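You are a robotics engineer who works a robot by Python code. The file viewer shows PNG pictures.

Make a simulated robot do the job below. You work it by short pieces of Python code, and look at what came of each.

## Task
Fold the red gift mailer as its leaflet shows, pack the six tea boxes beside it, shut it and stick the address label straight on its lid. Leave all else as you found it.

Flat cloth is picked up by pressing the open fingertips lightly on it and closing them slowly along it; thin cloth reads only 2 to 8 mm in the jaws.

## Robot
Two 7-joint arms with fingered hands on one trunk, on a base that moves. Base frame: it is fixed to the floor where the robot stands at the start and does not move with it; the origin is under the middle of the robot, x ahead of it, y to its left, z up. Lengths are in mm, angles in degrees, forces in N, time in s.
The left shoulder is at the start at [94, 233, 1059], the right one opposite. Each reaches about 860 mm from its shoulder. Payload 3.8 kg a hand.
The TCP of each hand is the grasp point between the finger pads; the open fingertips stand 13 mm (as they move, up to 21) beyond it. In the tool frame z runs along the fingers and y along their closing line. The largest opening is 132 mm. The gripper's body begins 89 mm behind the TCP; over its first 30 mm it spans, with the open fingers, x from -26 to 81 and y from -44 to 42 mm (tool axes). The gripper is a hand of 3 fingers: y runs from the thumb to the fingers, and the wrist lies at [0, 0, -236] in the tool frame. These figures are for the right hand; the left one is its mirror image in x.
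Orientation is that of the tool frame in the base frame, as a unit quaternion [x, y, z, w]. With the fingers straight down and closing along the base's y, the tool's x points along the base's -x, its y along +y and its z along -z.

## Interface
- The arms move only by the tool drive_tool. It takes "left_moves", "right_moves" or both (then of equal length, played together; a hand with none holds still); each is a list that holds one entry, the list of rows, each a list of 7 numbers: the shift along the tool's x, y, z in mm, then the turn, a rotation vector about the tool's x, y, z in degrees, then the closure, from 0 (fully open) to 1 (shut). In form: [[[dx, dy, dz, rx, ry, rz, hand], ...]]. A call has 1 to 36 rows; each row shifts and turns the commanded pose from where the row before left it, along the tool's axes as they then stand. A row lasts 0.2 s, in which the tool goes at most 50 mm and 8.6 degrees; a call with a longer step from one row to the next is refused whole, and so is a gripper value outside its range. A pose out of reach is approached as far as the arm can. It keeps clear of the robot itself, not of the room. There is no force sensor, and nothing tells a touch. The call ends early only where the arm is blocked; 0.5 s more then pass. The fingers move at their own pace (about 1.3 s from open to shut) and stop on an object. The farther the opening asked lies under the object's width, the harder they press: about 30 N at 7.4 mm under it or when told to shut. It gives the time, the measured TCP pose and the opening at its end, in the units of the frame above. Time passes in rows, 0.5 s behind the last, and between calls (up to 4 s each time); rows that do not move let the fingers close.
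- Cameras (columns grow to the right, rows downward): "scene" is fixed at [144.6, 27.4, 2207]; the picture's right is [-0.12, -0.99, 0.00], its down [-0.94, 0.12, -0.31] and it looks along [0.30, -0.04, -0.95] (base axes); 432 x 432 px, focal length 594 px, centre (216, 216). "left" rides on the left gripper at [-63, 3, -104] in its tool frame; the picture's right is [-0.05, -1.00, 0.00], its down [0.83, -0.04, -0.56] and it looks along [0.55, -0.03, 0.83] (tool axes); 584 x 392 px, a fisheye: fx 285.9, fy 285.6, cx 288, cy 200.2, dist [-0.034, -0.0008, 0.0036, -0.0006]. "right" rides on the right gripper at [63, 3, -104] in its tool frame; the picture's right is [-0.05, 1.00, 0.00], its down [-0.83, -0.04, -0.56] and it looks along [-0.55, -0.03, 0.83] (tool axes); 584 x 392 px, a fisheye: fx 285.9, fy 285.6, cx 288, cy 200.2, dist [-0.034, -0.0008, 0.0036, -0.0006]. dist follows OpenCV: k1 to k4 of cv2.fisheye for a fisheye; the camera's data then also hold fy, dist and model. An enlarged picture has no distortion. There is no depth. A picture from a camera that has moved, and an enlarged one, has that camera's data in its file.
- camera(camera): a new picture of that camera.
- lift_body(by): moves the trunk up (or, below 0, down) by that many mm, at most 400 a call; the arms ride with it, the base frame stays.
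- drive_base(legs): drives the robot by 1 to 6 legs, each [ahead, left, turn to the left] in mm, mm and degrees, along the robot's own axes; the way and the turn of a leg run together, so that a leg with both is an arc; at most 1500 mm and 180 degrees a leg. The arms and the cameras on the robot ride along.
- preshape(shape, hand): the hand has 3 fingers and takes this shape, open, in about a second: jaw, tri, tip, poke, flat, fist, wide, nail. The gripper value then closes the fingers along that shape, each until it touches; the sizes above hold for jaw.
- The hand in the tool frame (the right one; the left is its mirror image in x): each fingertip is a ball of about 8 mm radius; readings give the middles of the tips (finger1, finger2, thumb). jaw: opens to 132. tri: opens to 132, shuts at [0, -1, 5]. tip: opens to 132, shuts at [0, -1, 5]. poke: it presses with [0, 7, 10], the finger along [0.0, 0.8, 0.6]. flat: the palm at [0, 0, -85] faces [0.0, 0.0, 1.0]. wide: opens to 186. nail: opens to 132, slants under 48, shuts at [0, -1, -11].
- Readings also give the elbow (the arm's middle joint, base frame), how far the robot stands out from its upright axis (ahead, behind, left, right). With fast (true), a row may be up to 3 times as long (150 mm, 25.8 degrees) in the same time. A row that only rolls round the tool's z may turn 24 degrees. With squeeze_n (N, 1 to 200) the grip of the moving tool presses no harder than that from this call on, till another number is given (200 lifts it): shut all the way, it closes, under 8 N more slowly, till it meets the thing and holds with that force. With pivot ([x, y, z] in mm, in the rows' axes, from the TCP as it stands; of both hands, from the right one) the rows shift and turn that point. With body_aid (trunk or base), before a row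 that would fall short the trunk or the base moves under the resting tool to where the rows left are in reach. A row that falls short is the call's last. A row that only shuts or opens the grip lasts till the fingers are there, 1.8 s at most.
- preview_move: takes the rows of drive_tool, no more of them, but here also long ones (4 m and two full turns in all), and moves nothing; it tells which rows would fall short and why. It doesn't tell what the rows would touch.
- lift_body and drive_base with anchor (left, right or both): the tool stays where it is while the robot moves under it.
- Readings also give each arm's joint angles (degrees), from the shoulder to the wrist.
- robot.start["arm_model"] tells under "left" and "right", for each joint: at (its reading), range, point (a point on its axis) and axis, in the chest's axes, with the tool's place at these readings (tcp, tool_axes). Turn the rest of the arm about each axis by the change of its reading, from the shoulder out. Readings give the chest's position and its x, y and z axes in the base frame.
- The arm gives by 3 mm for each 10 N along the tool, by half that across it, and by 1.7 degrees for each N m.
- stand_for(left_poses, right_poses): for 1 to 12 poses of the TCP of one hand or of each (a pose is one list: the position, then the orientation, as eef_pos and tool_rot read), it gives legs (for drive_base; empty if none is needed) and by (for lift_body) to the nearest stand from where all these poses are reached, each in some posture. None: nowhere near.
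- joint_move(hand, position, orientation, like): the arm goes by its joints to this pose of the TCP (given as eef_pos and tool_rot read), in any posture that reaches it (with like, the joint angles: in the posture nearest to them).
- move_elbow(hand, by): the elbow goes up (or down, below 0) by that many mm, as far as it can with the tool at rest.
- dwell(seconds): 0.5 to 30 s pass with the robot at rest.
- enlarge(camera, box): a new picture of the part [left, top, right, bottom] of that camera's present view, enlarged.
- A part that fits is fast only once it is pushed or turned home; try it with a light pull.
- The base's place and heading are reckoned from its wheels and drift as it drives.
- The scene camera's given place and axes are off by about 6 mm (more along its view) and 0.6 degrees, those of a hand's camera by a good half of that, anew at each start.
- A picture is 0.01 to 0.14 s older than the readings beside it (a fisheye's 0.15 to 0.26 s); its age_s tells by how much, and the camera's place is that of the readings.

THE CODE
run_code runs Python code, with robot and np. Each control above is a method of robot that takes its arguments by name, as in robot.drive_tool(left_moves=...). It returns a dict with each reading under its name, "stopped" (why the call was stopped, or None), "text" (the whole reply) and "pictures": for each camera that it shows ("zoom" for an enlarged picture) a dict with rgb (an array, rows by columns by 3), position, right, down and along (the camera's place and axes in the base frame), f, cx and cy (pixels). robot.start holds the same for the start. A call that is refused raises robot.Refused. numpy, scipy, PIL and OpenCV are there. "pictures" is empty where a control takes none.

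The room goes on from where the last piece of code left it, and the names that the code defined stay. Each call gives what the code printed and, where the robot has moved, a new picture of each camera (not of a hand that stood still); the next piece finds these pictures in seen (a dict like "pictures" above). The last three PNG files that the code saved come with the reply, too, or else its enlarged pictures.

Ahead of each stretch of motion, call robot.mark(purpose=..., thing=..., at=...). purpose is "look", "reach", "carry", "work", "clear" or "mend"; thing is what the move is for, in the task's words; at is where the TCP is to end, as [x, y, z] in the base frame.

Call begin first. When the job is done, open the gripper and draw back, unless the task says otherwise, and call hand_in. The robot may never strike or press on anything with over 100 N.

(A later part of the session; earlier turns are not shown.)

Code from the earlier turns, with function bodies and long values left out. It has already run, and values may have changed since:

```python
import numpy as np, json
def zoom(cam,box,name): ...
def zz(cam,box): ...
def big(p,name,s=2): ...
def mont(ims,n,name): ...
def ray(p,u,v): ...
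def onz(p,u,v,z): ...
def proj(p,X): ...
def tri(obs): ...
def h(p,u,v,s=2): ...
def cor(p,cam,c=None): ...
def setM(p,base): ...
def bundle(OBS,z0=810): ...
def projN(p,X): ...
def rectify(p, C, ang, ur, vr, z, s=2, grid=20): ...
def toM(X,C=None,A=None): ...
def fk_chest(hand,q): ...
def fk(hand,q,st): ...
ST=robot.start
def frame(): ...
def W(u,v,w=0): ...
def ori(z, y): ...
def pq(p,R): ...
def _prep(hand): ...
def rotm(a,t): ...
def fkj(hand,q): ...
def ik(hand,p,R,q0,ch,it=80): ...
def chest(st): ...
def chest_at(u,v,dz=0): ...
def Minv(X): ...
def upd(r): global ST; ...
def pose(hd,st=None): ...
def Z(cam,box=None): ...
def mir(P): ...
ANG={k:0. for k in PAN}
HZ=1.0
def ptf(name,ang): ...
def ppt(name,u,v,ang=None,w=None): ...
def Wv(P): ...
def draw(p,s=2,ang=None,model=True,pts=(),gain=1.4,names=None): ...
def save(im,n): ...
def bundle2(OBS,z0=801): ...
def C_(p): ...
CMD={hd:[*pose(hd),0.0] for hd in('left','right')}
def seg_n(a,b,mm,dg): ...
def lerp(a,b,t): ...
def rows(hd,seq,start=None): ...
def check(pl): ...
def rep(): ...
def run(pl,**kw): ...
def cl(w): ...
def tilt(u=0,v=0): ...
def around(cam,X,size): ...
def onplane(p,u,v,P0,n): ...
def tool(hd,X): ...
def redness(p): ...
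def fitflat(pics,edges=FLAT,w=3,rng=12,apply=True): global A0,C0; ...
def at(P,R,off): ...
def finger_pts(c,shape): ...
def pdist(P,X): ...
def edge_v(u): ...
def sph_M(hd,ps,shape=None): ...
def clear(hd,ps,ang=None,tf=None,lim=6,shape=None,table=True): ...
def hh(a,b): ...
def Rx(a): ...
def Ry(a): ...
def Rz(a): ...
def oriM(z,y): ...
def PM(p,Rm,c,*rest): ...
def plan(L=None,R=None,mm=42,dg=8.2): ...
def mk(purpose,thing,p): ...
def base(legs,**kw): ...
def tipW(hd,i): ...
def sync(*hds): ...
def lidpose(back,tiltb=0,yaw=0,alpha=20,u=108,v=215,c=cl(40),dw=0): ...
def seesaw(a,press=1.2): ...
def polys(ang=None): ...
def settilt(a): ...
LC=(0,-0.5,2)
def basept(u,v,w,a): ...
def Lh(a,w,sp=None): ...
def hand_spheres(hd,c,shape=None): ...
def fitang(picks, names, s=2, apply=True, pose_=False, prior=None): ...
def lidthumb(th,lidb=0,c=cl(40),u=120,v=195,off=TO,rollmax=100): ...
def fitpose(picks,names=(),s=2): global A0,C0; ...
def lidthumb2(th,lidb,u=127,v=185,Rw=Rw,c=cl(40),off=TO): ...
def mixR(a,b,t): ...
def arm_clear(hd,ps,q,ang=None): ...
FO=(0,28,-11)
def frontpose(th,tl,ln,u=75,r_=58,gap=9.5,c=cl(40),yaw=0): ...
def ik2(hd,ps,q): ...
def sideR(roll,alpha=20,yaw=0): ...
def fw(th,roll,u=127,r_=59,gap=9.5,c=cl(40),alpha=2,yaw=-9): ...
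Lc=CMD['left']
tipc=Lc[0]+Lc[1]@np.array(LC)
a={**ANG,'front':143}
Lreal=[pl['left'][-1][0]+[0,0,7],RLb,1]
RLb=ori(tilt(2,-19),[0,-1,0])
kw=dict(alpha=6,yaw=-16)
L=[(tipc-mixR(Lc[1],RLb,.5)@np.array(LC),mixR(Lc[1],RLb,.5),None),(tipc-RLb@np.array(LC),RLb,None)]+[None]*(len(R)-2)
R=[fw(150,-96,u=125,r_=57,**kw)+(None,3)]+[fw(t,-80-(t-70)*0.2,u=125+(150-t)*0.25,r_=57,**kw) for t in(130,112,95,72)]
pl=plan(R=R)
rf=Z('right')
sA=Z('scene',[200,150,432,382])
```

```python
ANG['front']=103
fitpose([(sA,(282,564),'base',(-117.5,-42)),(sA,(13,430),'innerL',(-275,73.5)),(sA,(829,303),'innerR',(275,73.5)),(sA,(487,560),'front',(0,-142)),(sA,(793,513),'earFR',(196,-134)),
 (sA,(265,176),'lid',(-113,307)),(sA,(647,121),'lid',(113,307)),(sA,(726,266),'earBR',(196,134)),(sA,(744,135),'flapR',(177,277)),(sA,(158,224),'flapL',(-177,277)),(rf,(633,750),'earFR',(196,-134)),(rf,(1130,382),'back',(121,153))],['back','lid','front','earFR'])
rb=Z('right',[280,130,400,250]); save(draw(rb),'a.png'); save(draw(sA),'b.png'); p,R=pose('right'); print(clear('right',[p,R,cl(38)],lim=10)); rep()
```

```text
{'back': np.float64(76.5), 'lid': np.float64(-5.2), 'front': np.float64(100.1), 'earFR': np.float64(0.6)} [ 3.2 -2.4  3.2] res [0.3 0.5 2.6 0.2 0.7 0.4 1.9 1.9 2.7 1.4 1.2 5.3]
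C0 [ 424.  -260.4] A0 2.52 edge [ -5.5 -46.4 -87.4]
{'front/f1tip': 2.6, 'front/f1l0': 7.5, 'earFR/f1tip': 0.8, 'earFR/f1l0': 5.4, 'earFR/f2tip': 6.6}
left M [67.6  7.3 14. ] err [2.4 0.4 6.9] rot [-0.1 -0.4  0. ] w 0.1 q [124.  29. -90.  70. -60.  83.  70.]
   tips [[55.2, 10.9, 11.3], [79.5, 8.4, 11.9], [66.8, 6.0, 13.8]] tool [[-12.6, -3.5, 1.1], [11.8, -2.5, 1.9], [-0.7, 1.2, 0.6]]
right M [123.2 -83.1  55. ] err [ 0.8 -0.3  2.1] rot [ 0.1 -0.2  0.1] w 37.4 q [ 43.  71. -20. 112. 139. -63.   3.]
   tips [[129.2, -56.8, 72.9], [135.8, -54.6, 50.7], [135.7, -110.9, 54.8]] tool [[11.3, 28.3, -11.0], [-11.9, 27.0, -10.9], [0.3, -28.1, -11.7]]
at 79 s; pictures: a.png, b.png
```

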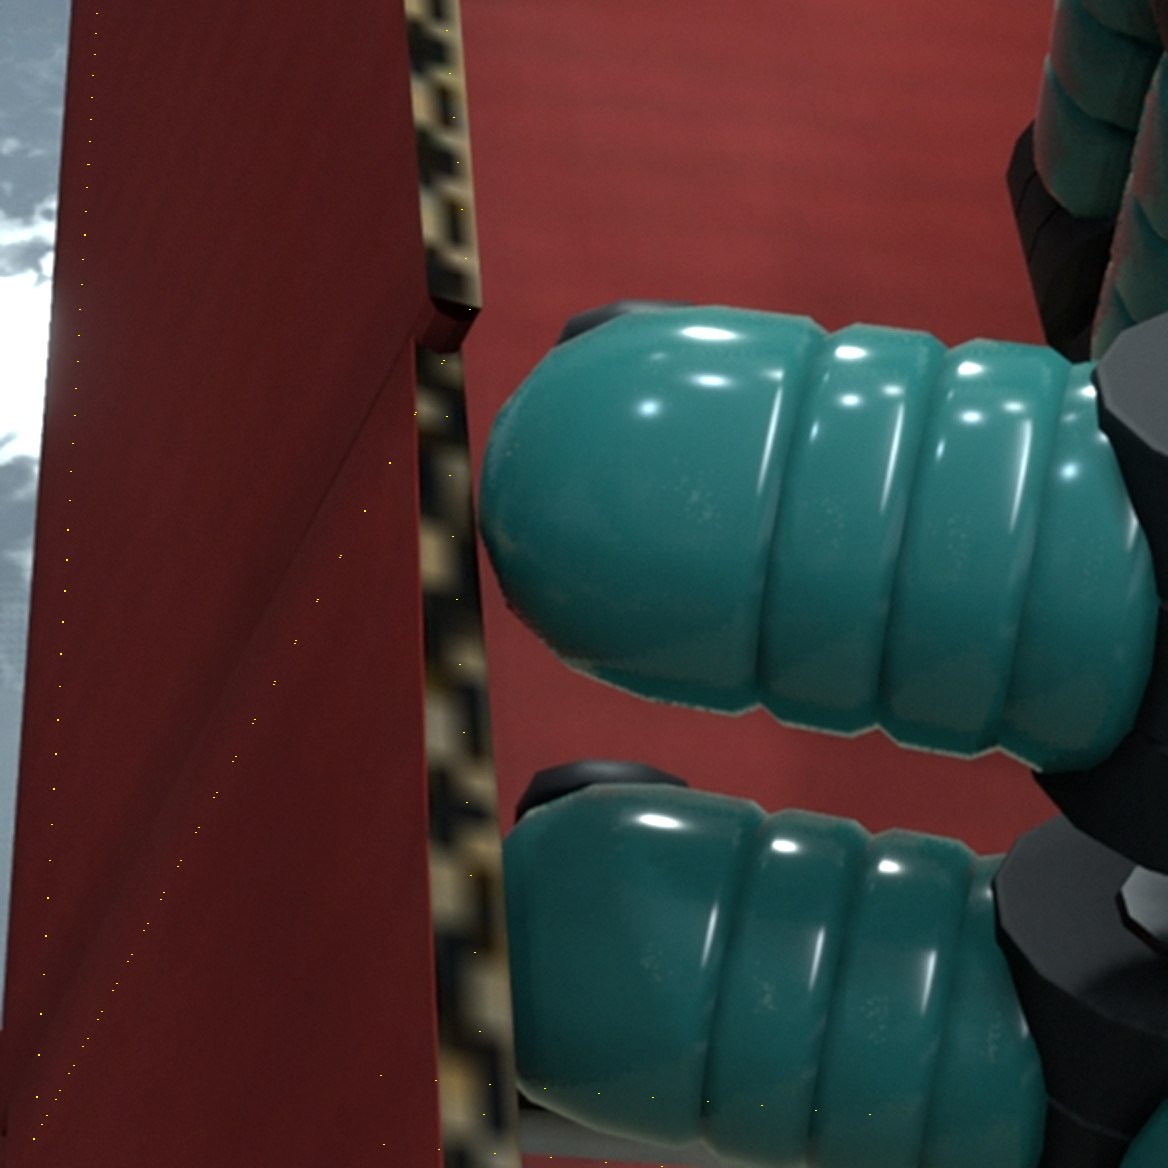

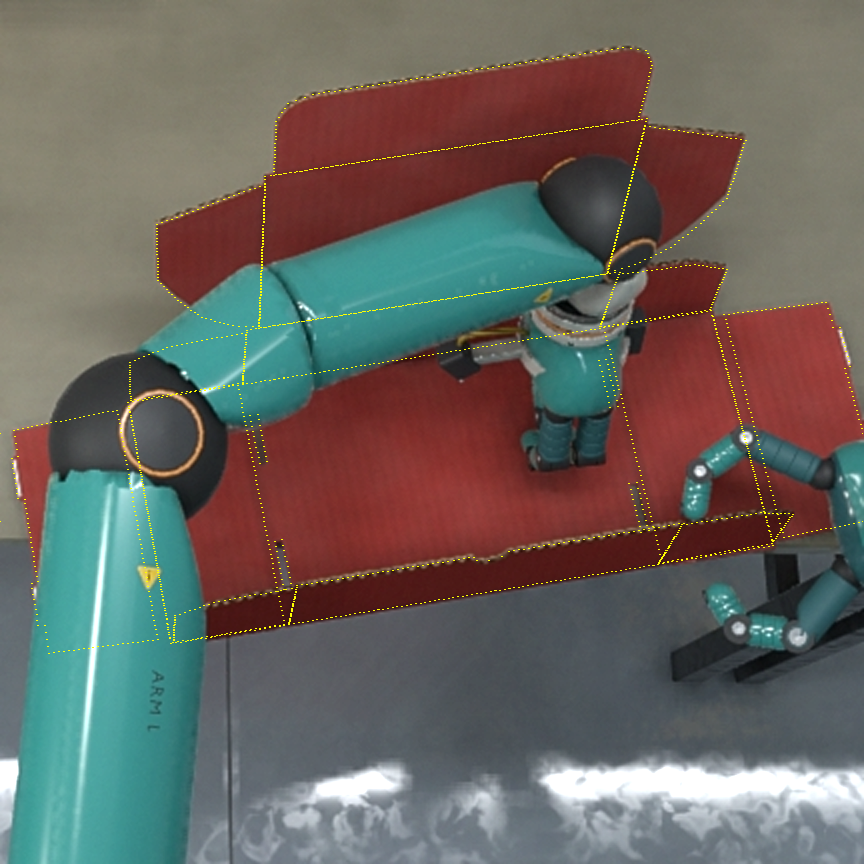

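```python
def fwF(th,u=123,r_=52,gap=9.5,c=cl(40),alpha=2,yaw=-16,roll=None):
    Rw=sideR(-th*0.6-30 if roll is None else roll,alpha,yaw); return (at(ppt('front',u,-80-r_,{**ANG,'front':th},w=HZ+gap),Rw,FO),Rw,c)
R=[fwF(100,gap=12)]+[fwF(t) for t in(88,76,65,56,50)]
pl=plan(R=R); check(pl); print(clear('right',pl['right'][-1],{**ANG,'front':53},lim=8),min(hh(CMD['left'],b) for b in pl['right']))
mk("mend","front wall of the red gift mailer",pl['right'][-1][0]); r=run(pl)
ANG['front']=54; rf=Z('right'); save(draw(rf),'a.png')
sA=Z('scene',[200,150,432,382]); save(draw(sA),'b.png')
```

```text
right 7 rows; ik err 0.0 margin 21 q [ 24.  46.   6. 123. 115. -75.  -4.] elbow [ 402. -434.    5.]
every row is in reach
right fingertips at the last pose, as now bent (base frame): [[317.0, -386.0, 859.0], [328.0, -392.0, 839.0], [273.0, -394.0, 821.0]]
{'front/f1tip': -1.3, 'front/f1l0': 3.3, 'front/f2tip': -2.0, 'front/f2l0': 3.1, 'earFR/f1tip': -1.2, 'earFR/f1l0': 3.2, 'earFR/f2tip': -4.2, 'earFR/f2l0': 0.3, 'earFR/f2l2': 0.3, 'earFR/palm': 6.9} (45, 'f2l1', 'f1l0')
t 83.3
left M [67.6  7.3 14. ] err [2.4 0.4 6.9] rot [-0.1 -0.4  0. ] w 0.1 q [124.  29. -90.  70. -60.  83.  70.]
   tips [[55.2, 10.9, 11.3], [80.3, 8.6, 11.5], [66.8, 6.0, 13.8]] tool [[-12.6, -3.5, 1.1], [12.5, -2.9, 2.2], [-0.7, 1.2, 0.6]]
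right M [ 114.8 -128.4   33.7] err [1.5 0.9 3.3] rot [-0.1 -0.1 -0.1] w 40.9 q [ 24.  70. -10. 123. 134. -54. -19.]
   tips [[121.3, -110.4, 59.8], [126.6, -98.0, 40.8], [127.3, -154.5, 22.1]] tool [[11.3, 28.3, -11.0], [-11.9, 29.6, -9.8], [-0.6, -28.8, -11.8]]
at 85 s; pictures: scene, right, a.png, b.png
```

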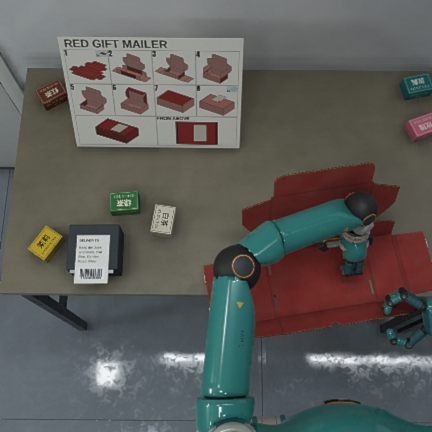

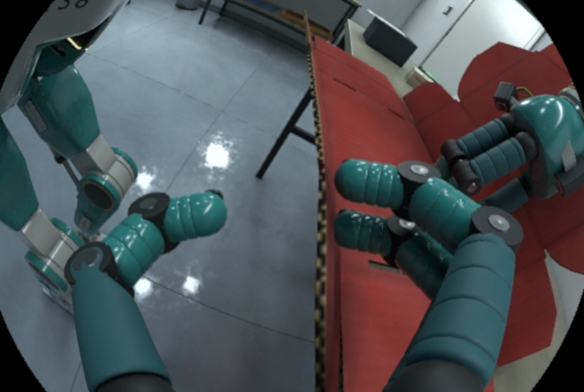

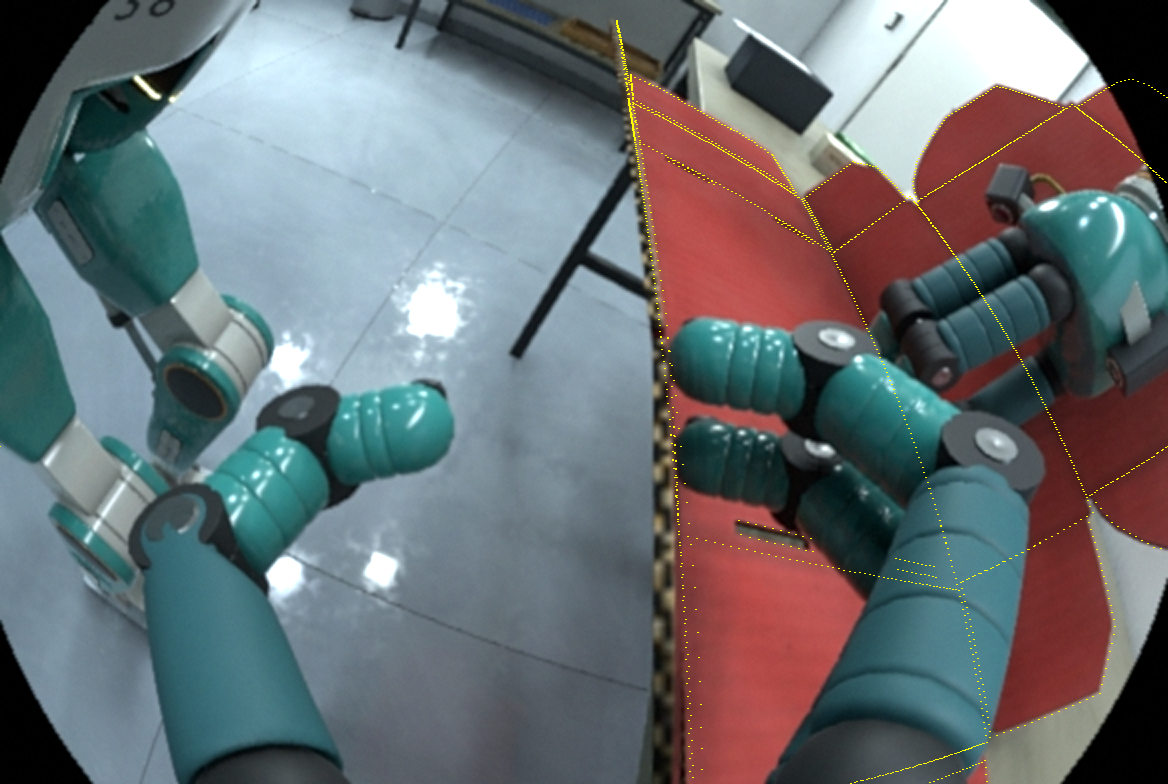

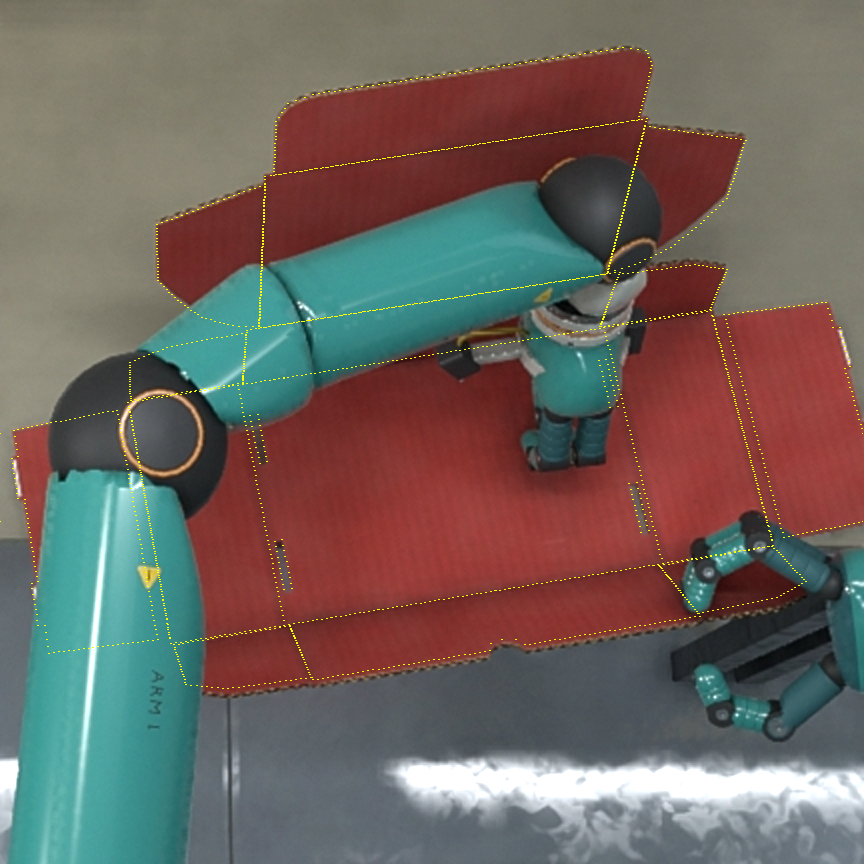

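```python
R=[fwF(68,u=130),fwF(88,u=145,r_=48),fw(66,-86,u=178,r_=42,gap=13,alpha=12,yaw=-18)]
pl=plan(R=R)
mk("reach","front right ear of the red gift mailer",pl['right'][-1][0]); r=run(pl)
ANG['front']=86; rf=Z('right'); save(draw(rf),'a.png')
sA=Z('scene',[200,150,432,382]); save(draw(sA),'b.png')
```

```text
t 87.1
left M [67.6  7.3 14. ] err [2.4 0.4 6.9] rot [-0.1 -0.3 -0.1] w 0.1 q [124.  29. -90.  70. -60.  83.  70.]
   tips [[55.2, 11.0, 11.3], [80.3, 8.6, 11.5], [66.8, 6.0, 13.8]] tool [[-12.6, -3.5, 1.1], [12.5, -2.9, 2.2], [-0.7, 1.2, 0.6]]
right M [162.7 -83.6  33.8] err [ 1.7 -1.3  3.4] rot [-0.  -0.1  0.2] w 39.7 q [ 51.  69. -25.  98. 140. -81.   2.]
   tips [[163.6, -54.5, 48.1], [170.8, -53.8, 25.9], [179.6, -109.5, 36.9]] tool [[11.3, 28.3, -11.0], [-12.0, 27.5, -10.7], [-0.6, -28.8, -11.8]]
at 89 s; pictures: scene, right, a.png, b.png
```

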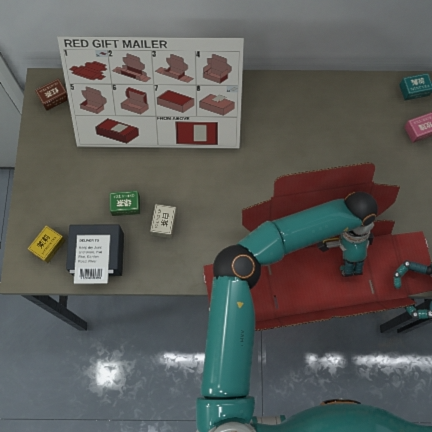

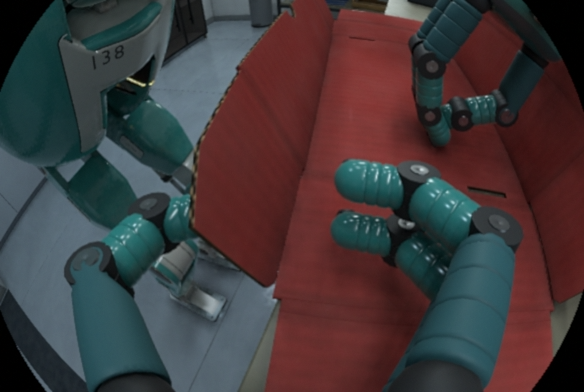

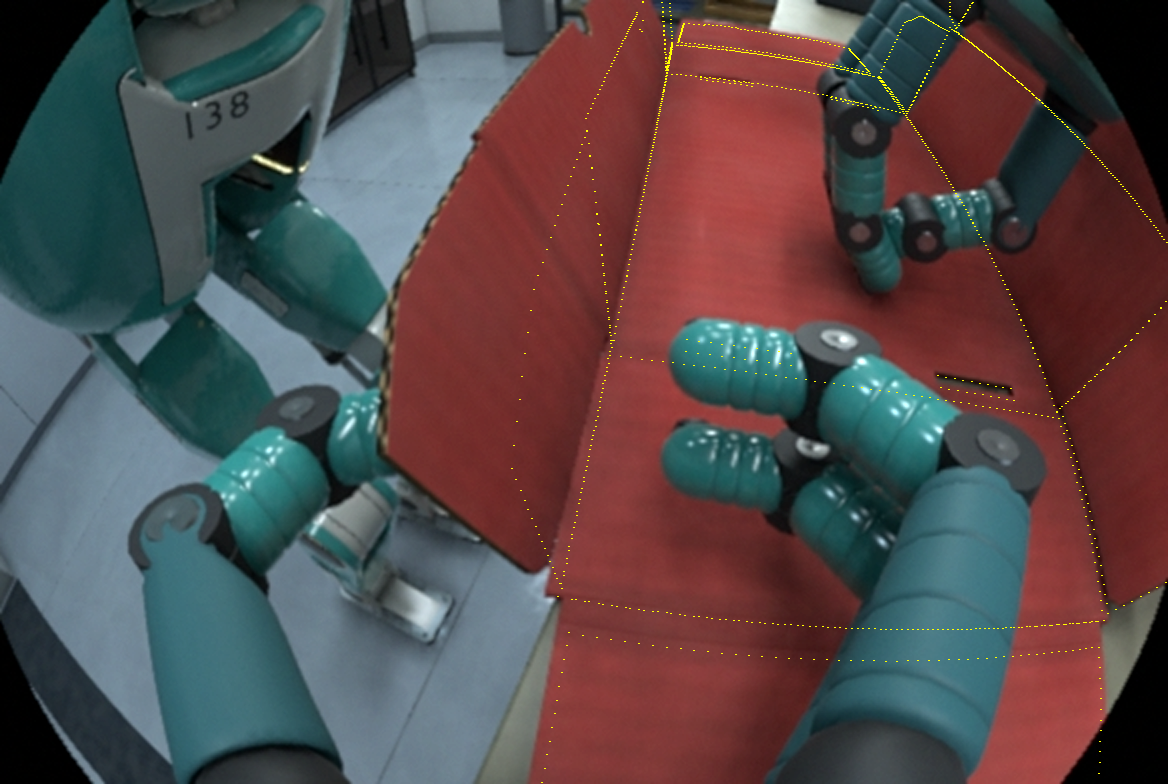

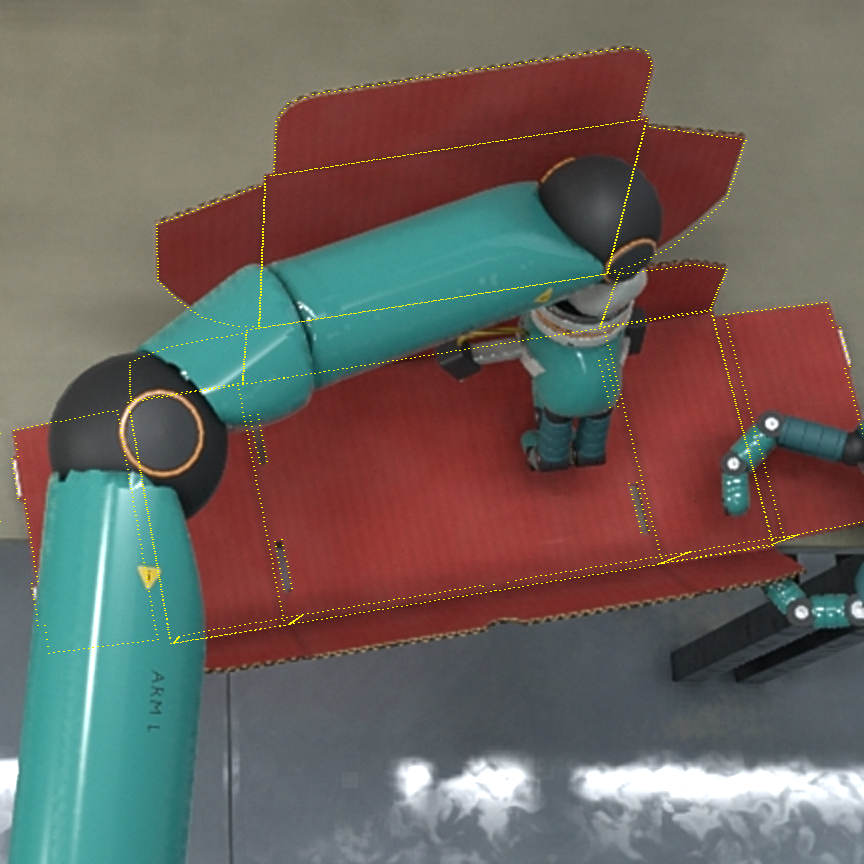

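```python
ANG['front']=64
fitang([(rf,(476,137),'front',(121,-153)),(rf,(384,457),'earFR',(196,-134)),(rf,(397,285),'earFR',(172,-147)),(rf,(578,17),'front',(0,-142)),(sA,(503,622),'front',(0,-142)),(sA,(803,571),'earFR',(196,-134))],['front','earFR'])
p,R=pose('right'); print(clear('right',[p,R,cl(39)],lim=10))
sB=Z('scene',[390,285,432,327]); save(draw(sB),'a.png')
rb=Z('right',[150,170,250,270]); save(draw(rb),'b.png')
lb=around('left',tipW('right',2),60); save(draw(lb),'c.png')
```

```text
{'front': np.float64(65.4), 'earFR': np.float64(-2.3)} [] res [ 1.4  1.6  4.2 11.9  2.6  0.7]
{'earFR/thtip': -0.0, 'earFR/thl0': 3.3}
at 94 s; pictures: a.png, b.png, c.png
```

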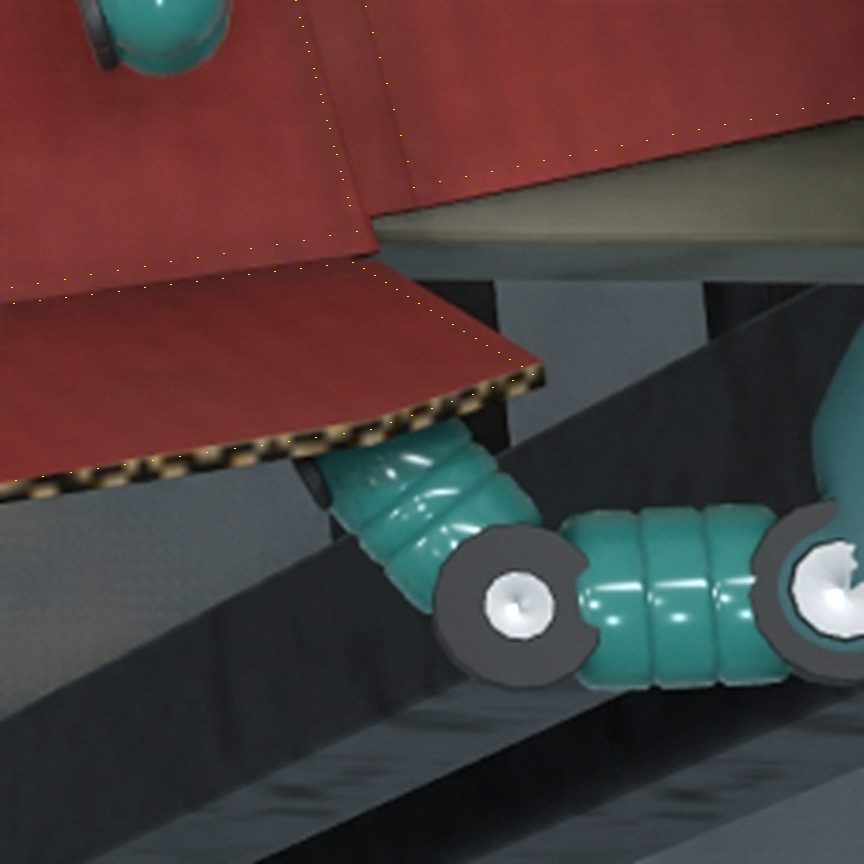

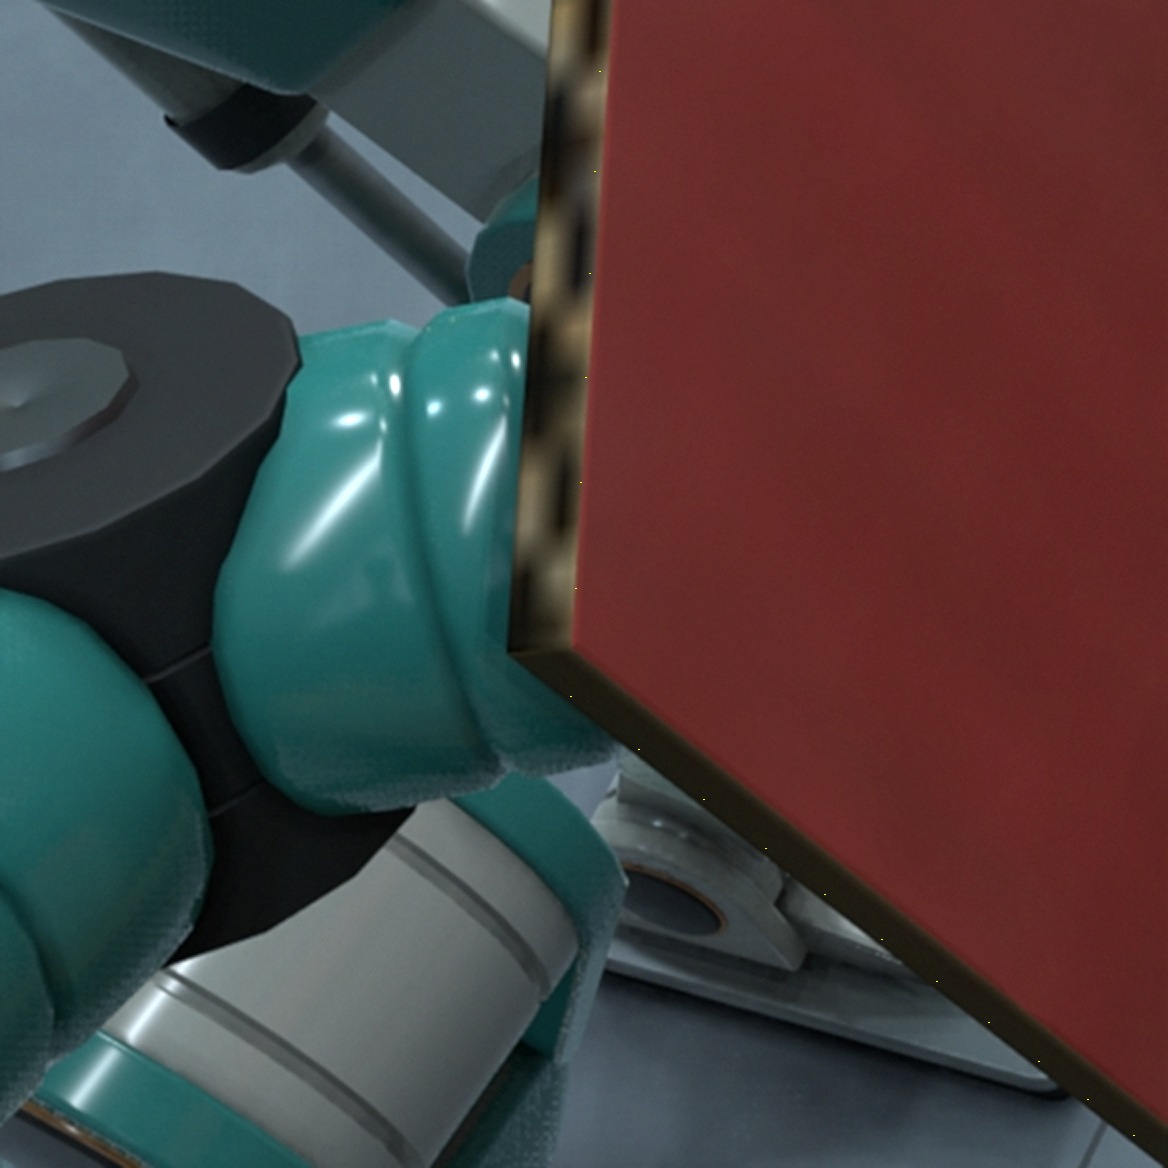

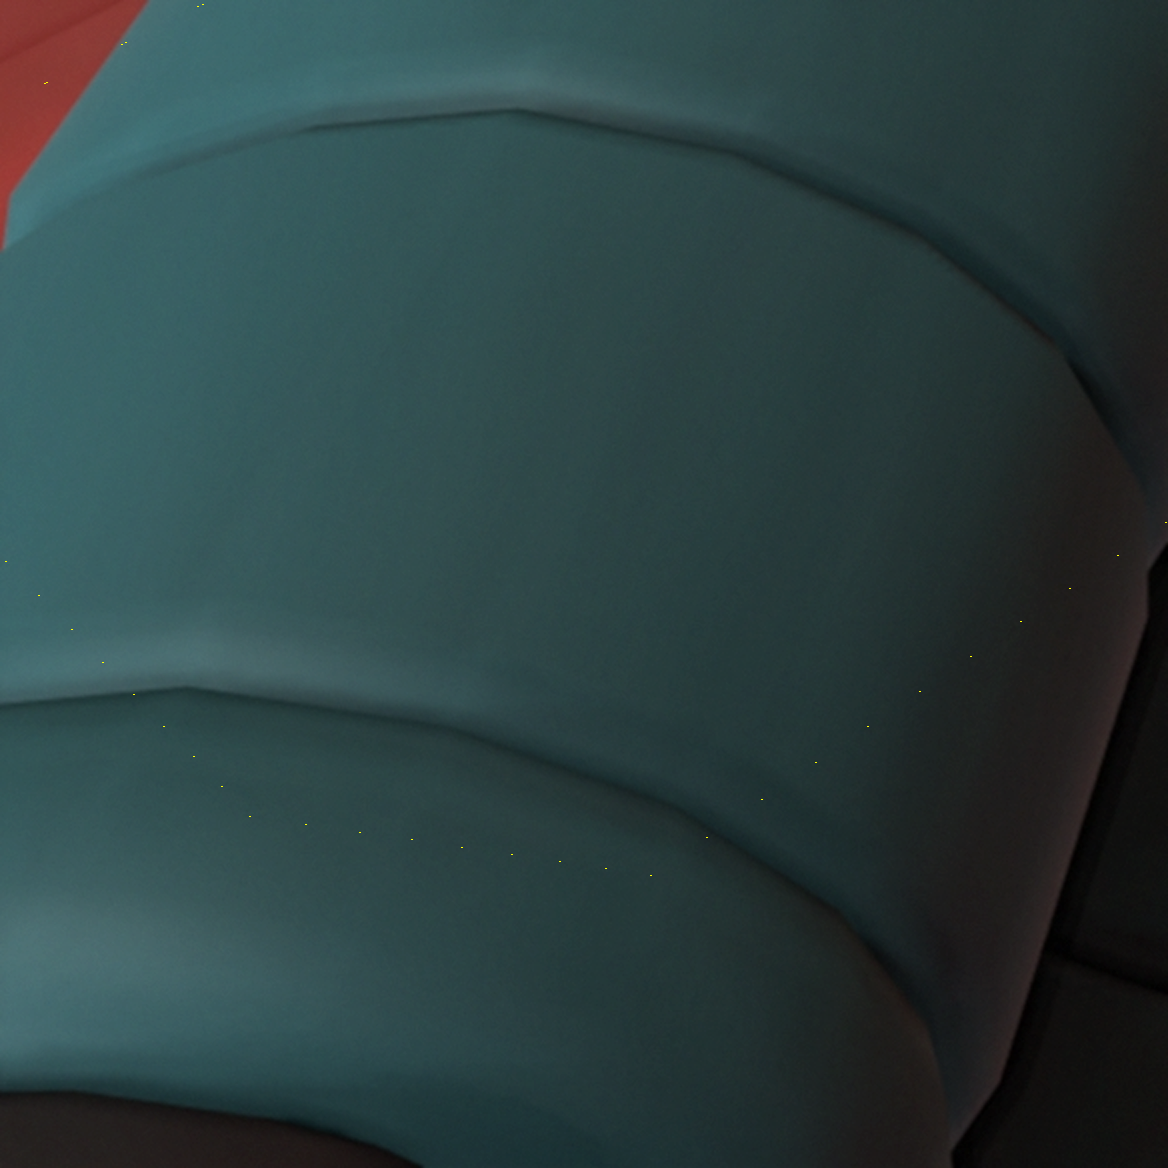

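```python
sync('right'); ANG.update(front=64,earFR=0)
kw=dict(alpha=6,yaw=-16)
R=[fw(62,-80,u=150,r_=52,gap=14,**kw),fw(66,-80,u=126,r_=57,gap=11,**kw),fw(84,-82,u=125,r_=57,**kw),fw(102,-86,u=125,r_=57,**kw),fw(118,-88,u=125,r_=57,**kw),(None,None,None,None,4),
   fw(95,-86,u=140,r_=54,**kw),fw(70,-86,u=178,r_=42,gap=12,alpha=12,yaw=-18,c=cl(46))]
pl=plan(R=R); print(len(pl['right']))
mk("work","front wall of the red gift mailer",R[4][0]); r=run(pl)
ANG['front']=84; rf=Z('right'); save(draw(rf),'a.png')
sA=Z('scene',[200,150,432,382]); save(draw(sA),'b.png')
```

```text
13
t 97.5
left M [67.5  7.3 14. ] err [2.3 0.4 6.9] rot [-0.1 -0.3 -0.1] w 0.1 q [124.  29. -90.  70. -60.  83.  70.]
   tips [[55.1, 11.0, 11.3], [80.2, 8.6, 11.5], [66.7, 6.0, 13.8]] tool [[-12.6, -3.5, 1.1], [12.5, -2.9, 2.2], [-0.7, 1.2, 0.6]]
right M [159.8 -77.   31.4] err [-1.2  1.9 -1.3] rot [-0.   0.2 -0.2] w 44.1 q [ 52.  69. -27.  98. 141. -80.   2.]
   tips [[160.2, -45.4, 45.8], [167.4, -43.4, 24.0], [176.6, -105.9, 34.9]] tool [[11.5, 31.0, -10.7], [-11.5, 31.5, -10.9], [0.1, -31.6, -11.4]]
at 99 s; pictures: scene, right, a.png, b.png
```

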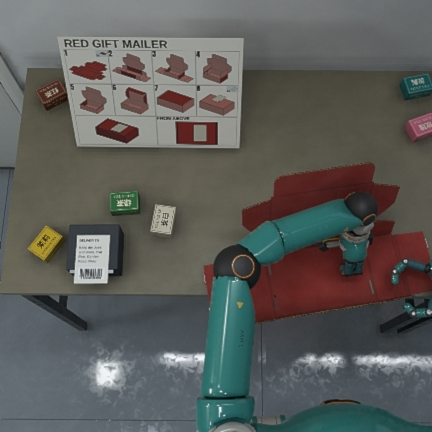

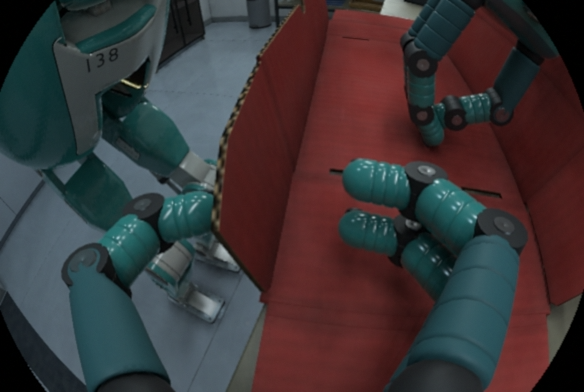

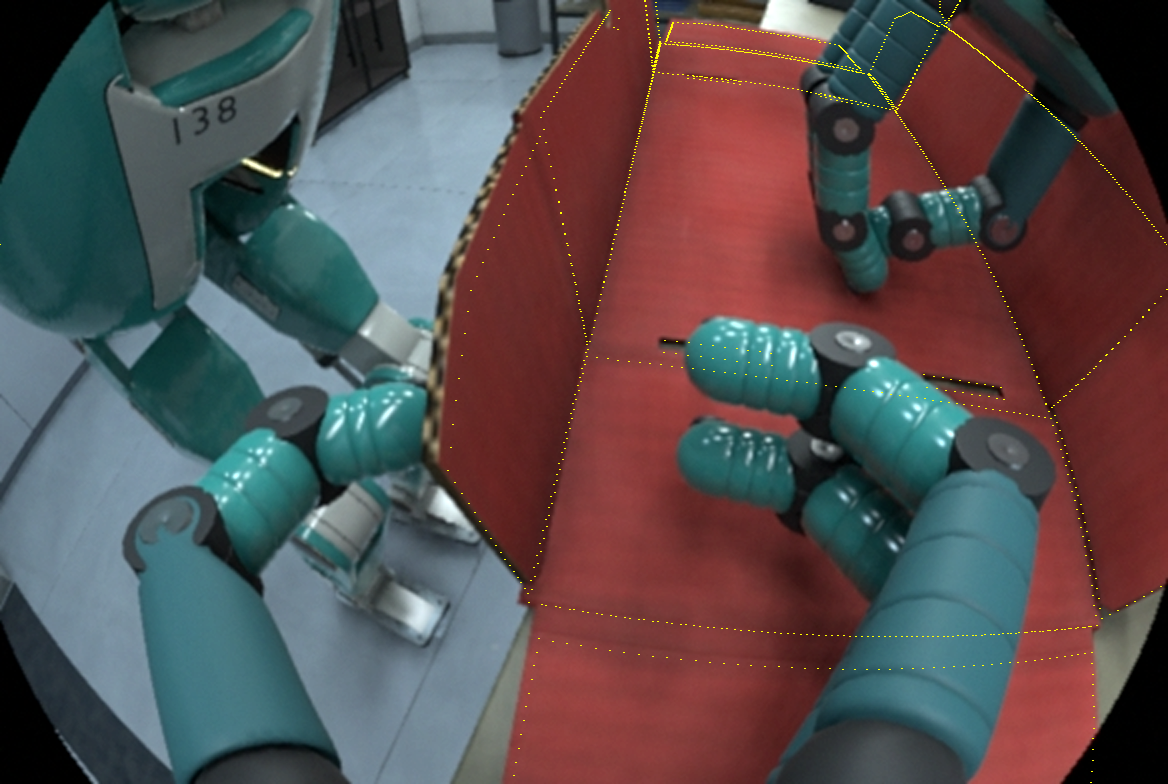

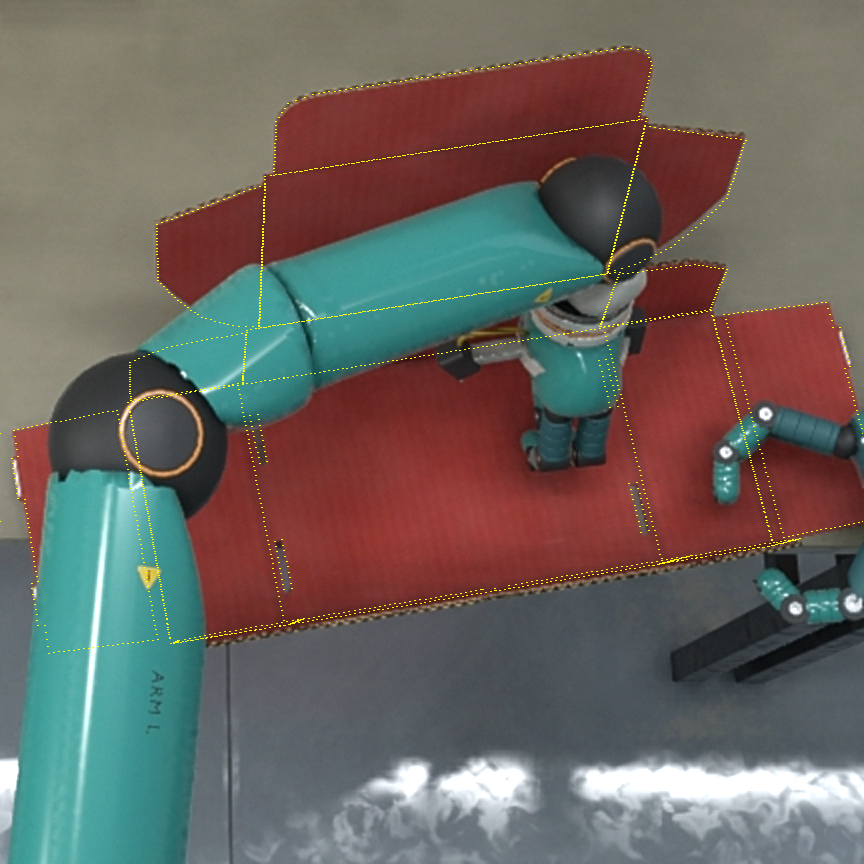

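```python
ANG.update(front=80,earFR=0,back=73,lid=0)
def span(T,F,zdir,hd='right'):
    T=np.array(T,float);F=np.array(F,float); y=F-T; d=np.linalg.norm(y); y/=d
    z=np.array(zdir,float); z-=y*(z@y); z/=np.linalg.norm(z); Rm=np.array([np.cross(y,z),y,z]).T
    o=min(132,d-17.3); p=T-Rm@np.array([0,-o/2-9.2,4.2])
    return (W(*p),frame()@Rm,cl(o))
def earpt(kind,s_,al,dist,w=47,gap=9.5):
    sg=1 if s_=='R' else -1; a=np.radians(al)
    if kind=='F': H=np.array([121,-80-(w-1.5)/np.tan(np.radians(ANG['front']))]); P=H+dist*np.array([np.cos(a),np.sin(a)])+gap*np.array([np.sin(a),-np.cos(a)])
    else: H=np.array([121,80+(w-1.5)/np.tan(np.radians(ANG['back']))]); P=H+dist*np.array([np.cos(a),-np.sin(a)])+gap*np.array([np.sin(a),np.cos(a)])
    return np.array([sg*P[0],P[1],w])
ZD=[-np.cos(np.radians(18)),0,-np.sin(np.radians(18))]
def far(T,d,u): return np.array([u,T[1]+np.sqrt(d*d-(u-T[0])**2),T[2]])
seq=[];angs=[]
for al,ds,g,d,uf in((0,62,17,78,186),(0,62,15,92,190),(14,62,9.5,106,198),(28,62,9.5,120,206),(42,62,9.5,134,212),(54,62,9.5,147,214),(66,62,9.5,149,212),(68,63,9.5,149,196),(68,62,9.5,149,182)):
    T=earpt('F','R',al,ds,gap=g); seq.append(span(T,far(T,d,uf),ZD)); angs.append((al,0))
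for al,ds,be,db in((68,60,10,60),(68,58,24,59),(69,56,38,57),(70,54,52,55),(74,52,66,53),(84,48,81,49),(96,45,96,45),(109,44,109,44)):
    seq.append(span(earpt('F','R',al,ds),earpt('B','R',be,db),ZD)); angs.append((al,be))
for ps,(al,be) in zip(seq,angs):
    a={**ANG,'earFR':al,'earBR':be}; print(al,be,round(132*(1-ps[2])),Minv(ps[0]).round(),clear('right',ps,a,lim=5))
pl=plan(R=seq); check(pl); p,R=pose('left'); print(hh([p,R,1],seq[-1]),{k:v for k,v in clear('left',[p,R,1],a,lim=12).items() if k[:3]=='ear'})
```

```text
0 0 61 [189. -66.  48.] {}
0 0 75 [191. -57.  48.] {'earFR/thtip': 5.0}
14 0 89 [195. -30.  48.] {'earFR/thtip': -0.2, 'earFR/thl0': 2.0}
28 0 103 [197.  -9.  48.] {'earFR/thtip': 0.1, 'earFR/thl0': 3.3}
42 0 117 [197.  10.  48.] {'earFR/thtip': 0.2, 'earFR/thl0': 4.3}
54 0 130 [193.  25.  48.] {'earFR/thtip': 0.3, 'earFR/thl0': 4.9, 'earBR/f1tip': 4.7}
66 0 132 [187.  33.  48.] {'earFR/thtip': 0.3}
68 0 132 [179.  38.  48.] {'earFR/thtip': 0.3, 'earBR/f1tip': 4.8, 'earBR/f1l0': 2.4, 'earBR/f2l0': 5.0}
68 0 132 [172.  39.  48.] {'earFR/thtip': 0.2, 'earBR/f1l0': -0.7, 'earBR/f2l0': -0.8}
68 10 115 [171.  28.  48.] {'earFR/thtip': 0.2, 'earFR/thl0': 5.0, 'earBR/f1tip': -3.1, 'earBR/f1l0': -6.5, 'earBR/f2tip': 3.1, 'earBR/f2l0': -1.7}
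68 24 102 [169.  20.  48.] {'earFR/thtip': 0.2, 'earFR/thl0': 4.9, 'earBR/f1tip': -3.5, 'earBR/f1l0': -3.7, 'earBR/f1l1': 4.8, 'earBR/f2tip': 4.0, 'earBR/f2l0': 3.9}
69 38 90 [165.  13.  48.] {'earFR/thtip': 0.2, 'earFR/thl0': 4.8, 'earBR/f1tip': -4.0, 'earBR/f1l0': -1.9, 'earBR/f2tip': 4.6}
70 52 81 [159.   8.  48.] {'earFR/thtip': 0.2, 'earFR/thl0': 4.8, 'earBR/f1tip': -4.6, 'earBR/f1l0': -0.6, 'earBR/f2tip': 4.7}
74 66 73 [152.   5.  48.] {'earFR/thtip': 0.1, 'earFR/thl0': 4.7, 'earBR/f1tip': -5.0, 'earBR/f1l0': 0.0, 'earBR/f2tip': 4.3}
84 81 71 [141.   3.  48.] {'earFR/thtip': 0.1, 'earFR/thl0': 4.6, 'earBR/f1tip': -5.1, 'earBR/f1l0': 0.2, 'earBR/f2tip': 3.3}
96 96 73 [130.   3.  48.] {'earFR/thtip': -0.0, 'earFR/thl0': 4.3, 'earBR/f1tip': -4.8, 'earBR/f1l0': 0.3, 'earBR/f2tip': 1.9}
109 109 75 [120.   3.  48.] {'earFR/thtip': -0.1, 'earFR/thl0': 3.7, 'earBR/f1tip': -4.2, 'earBR/f1l0': 0.4, 'earBR/f2tip': 0.7}
right 18 rows; ik err 0.0 margin 28 q [ 54.  47.  -8.  94. 117. -83.  23.] elbow [ 393. -280.   41.]
every row is in reach
right fingertips at the last pose, as now bent (base frame): [[465.0, -385.0, 862.0], [465.0, -392.0, 839.0], [402.0, -392.0, 851.0]]
(24, 'thl2', 'f1tip') {'earFR/f2l0': 10.9, 'earFR/f2l1': 9.9, 'earBR/f2tip': 11.9, 'earBR/f2l0': 10.5}
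at 101 s; pictures: scene
```

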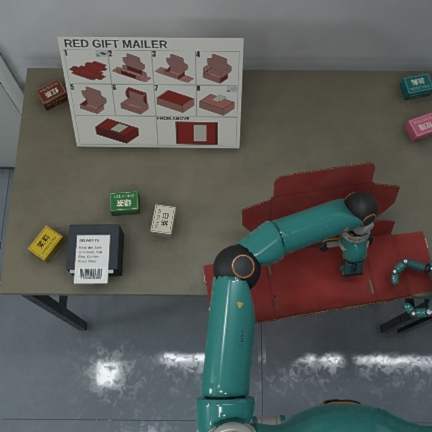

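```python
seq=[]
for al,ds,g,d,uf,n in((0,62,17,78,186,2),(0,62,14,92,190,1),(14,62,9.5,106,198,1),(28,62,9.5,120,208,1),(42,62,9.5,134,215,1),(56,62,9.5,147,218,1),(70,63,9.5,149,215,1),(73,64,9.5,149,198,1),(73,64,9.5,149,182,1)):
    T=earpt('F','R',al,ds,gap=g); seq.append(span(T,far(T,d,uf),ZD)+(None,n))
pl=plan(R=seq)
mk("work","right ears of the red gift mailer",pl['right'][-1][0]); r=run(pl)
ANG['earFR']=72; rf=Z('right'); save(draw(rf),'a.png')
sA=Z('scene',[300,180,432,312]); save(draw(sA),'b.png')
```

```text
t 104.1
left M [67.5  7.2 14. ] err [2.3 0.3 6.9] rot [-0.1 -0.3 -0.1] w 0.1 q [124.  29. -90.  70. -60.  83.  70.]
   tips [[55.1, 10.9, 11.3], [80.2, 8.5, 11.5], [66.7, 5.9, 13.8]] tool [[-12.6, -3.5, 1.1], [12.5, -2.9, 2.2], [-0.7, 1.2, 0.6]]
right M [170.   45.   47.4] err [ 0.6  2.4 -0.9] rot [-0.   0.3 -0.1] w 131.7 q [ 58.  67. -28.  91. 138. -61.  12.]
   tips [[177.9, 119.2, 57.0], [185.2, 117.4, 33.7], [149.4, -27.8, 45.7]] tool [[12.0, 74.0, 5.5], [-12.5, 74.0, 5.6], [-0.5, -75.6, 4.1]]
at 106 s; pictures: scene, right, a.png, b.png
```

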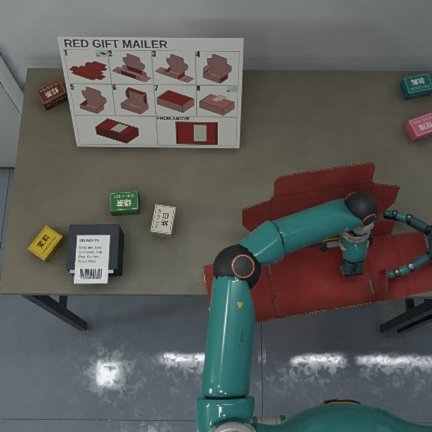

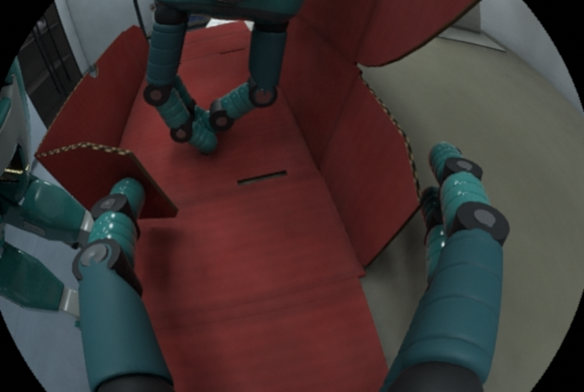

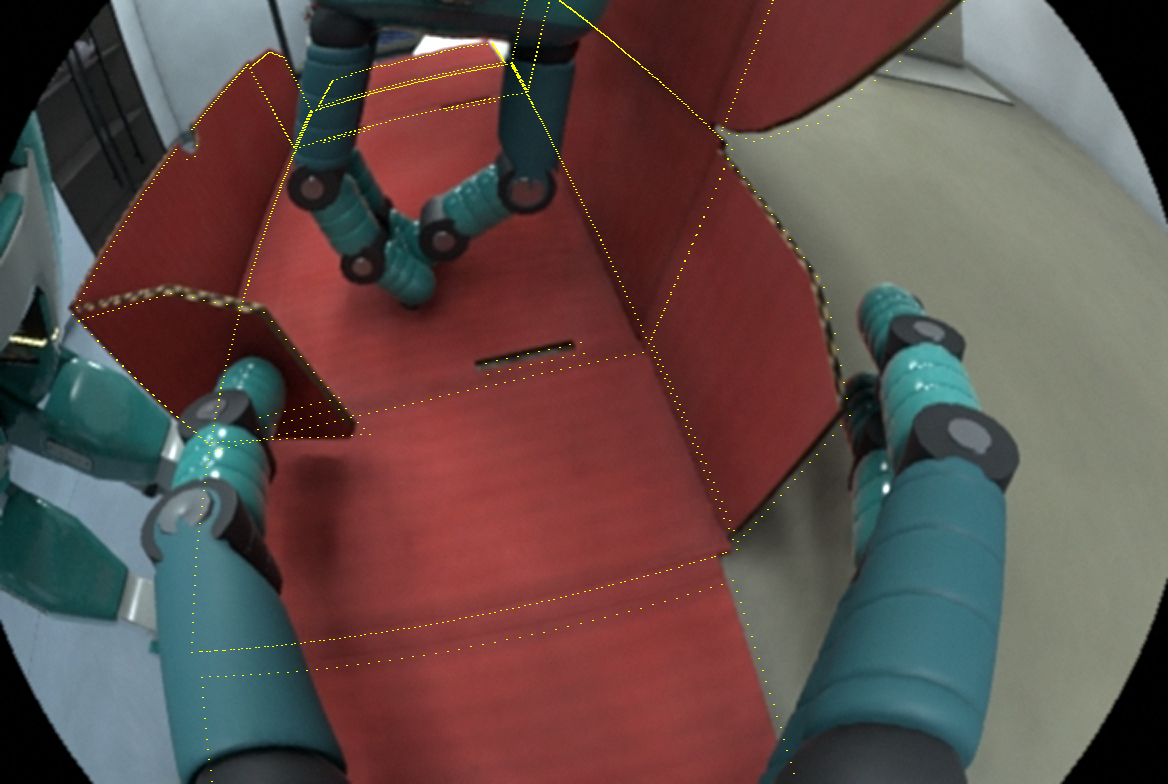

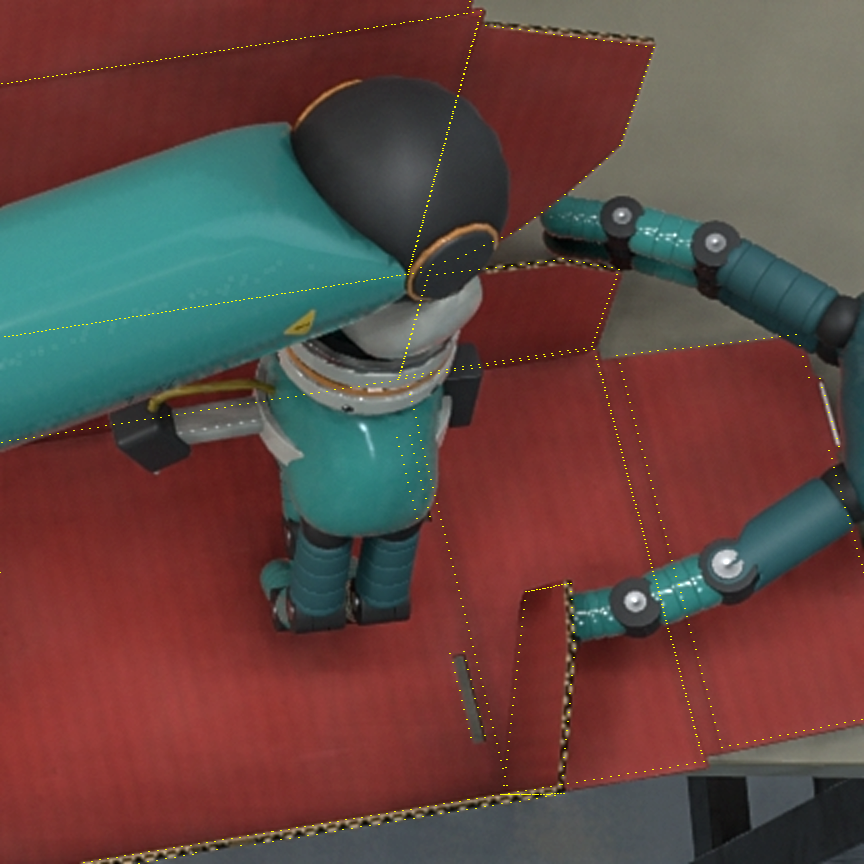

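```python
seq=[]
for al,ds,be,db,g in((72,62,8,60,14),(72,59,22,59,13),(72,56,37,57,13),(72,54,52,55,13),(75,52,66,53,13),(85,48,81,49,13),(97,45,96,45,13),(110,44,109,44,12)):
    seq.append(span(earpt('F','R',al,ds),earpt('B','R',be,db,gap=g),ZD))
pl=plan(R=seq+[(None,None,None,None,8)])
mk("work","right ears of the red gift mailer",pl['right'][-1][0]); r=run(pl)
ANG['earFR']=110;ANG['earBR']=110; rf=Z('right'); save(draw(rf),'a.png')
```

```text
t 109.8
left M [66.3  7.  13.4] err [1.2 0.1 6.3] rot [-0.1 -0.1  0. ] w 0.1 q [124.  29. -90.  70. -60.  83.  70.]
   tips [[54.0, 10.7, 10.8], [79.0, 8.4, 10.8], [65.6, 5.8, 13.2]] tool [[-12.6, -3.5, 1.1], [12.5, -2.9, 2.2], [-0.7, 1.2, 0.6]]
right M [120.    3.9  46.4] err [-0.5  1.  -1.9] rot [ 0.  -0.2 -0.1] w 74.1 q [ 60.  65. -30.  96. 137. -65.  12.]
   tips [[113.9, 52.0, 56.4], [120.2, 46.9, 34.1], [115.3, -38.9, 44.4]] tool [[11.9, 47.9, 4.3], [-11.3, 43.0, 5.1], [-0.9, -42.9, 3.6]]
at 110 s; pictures: scene, right, a.png
```

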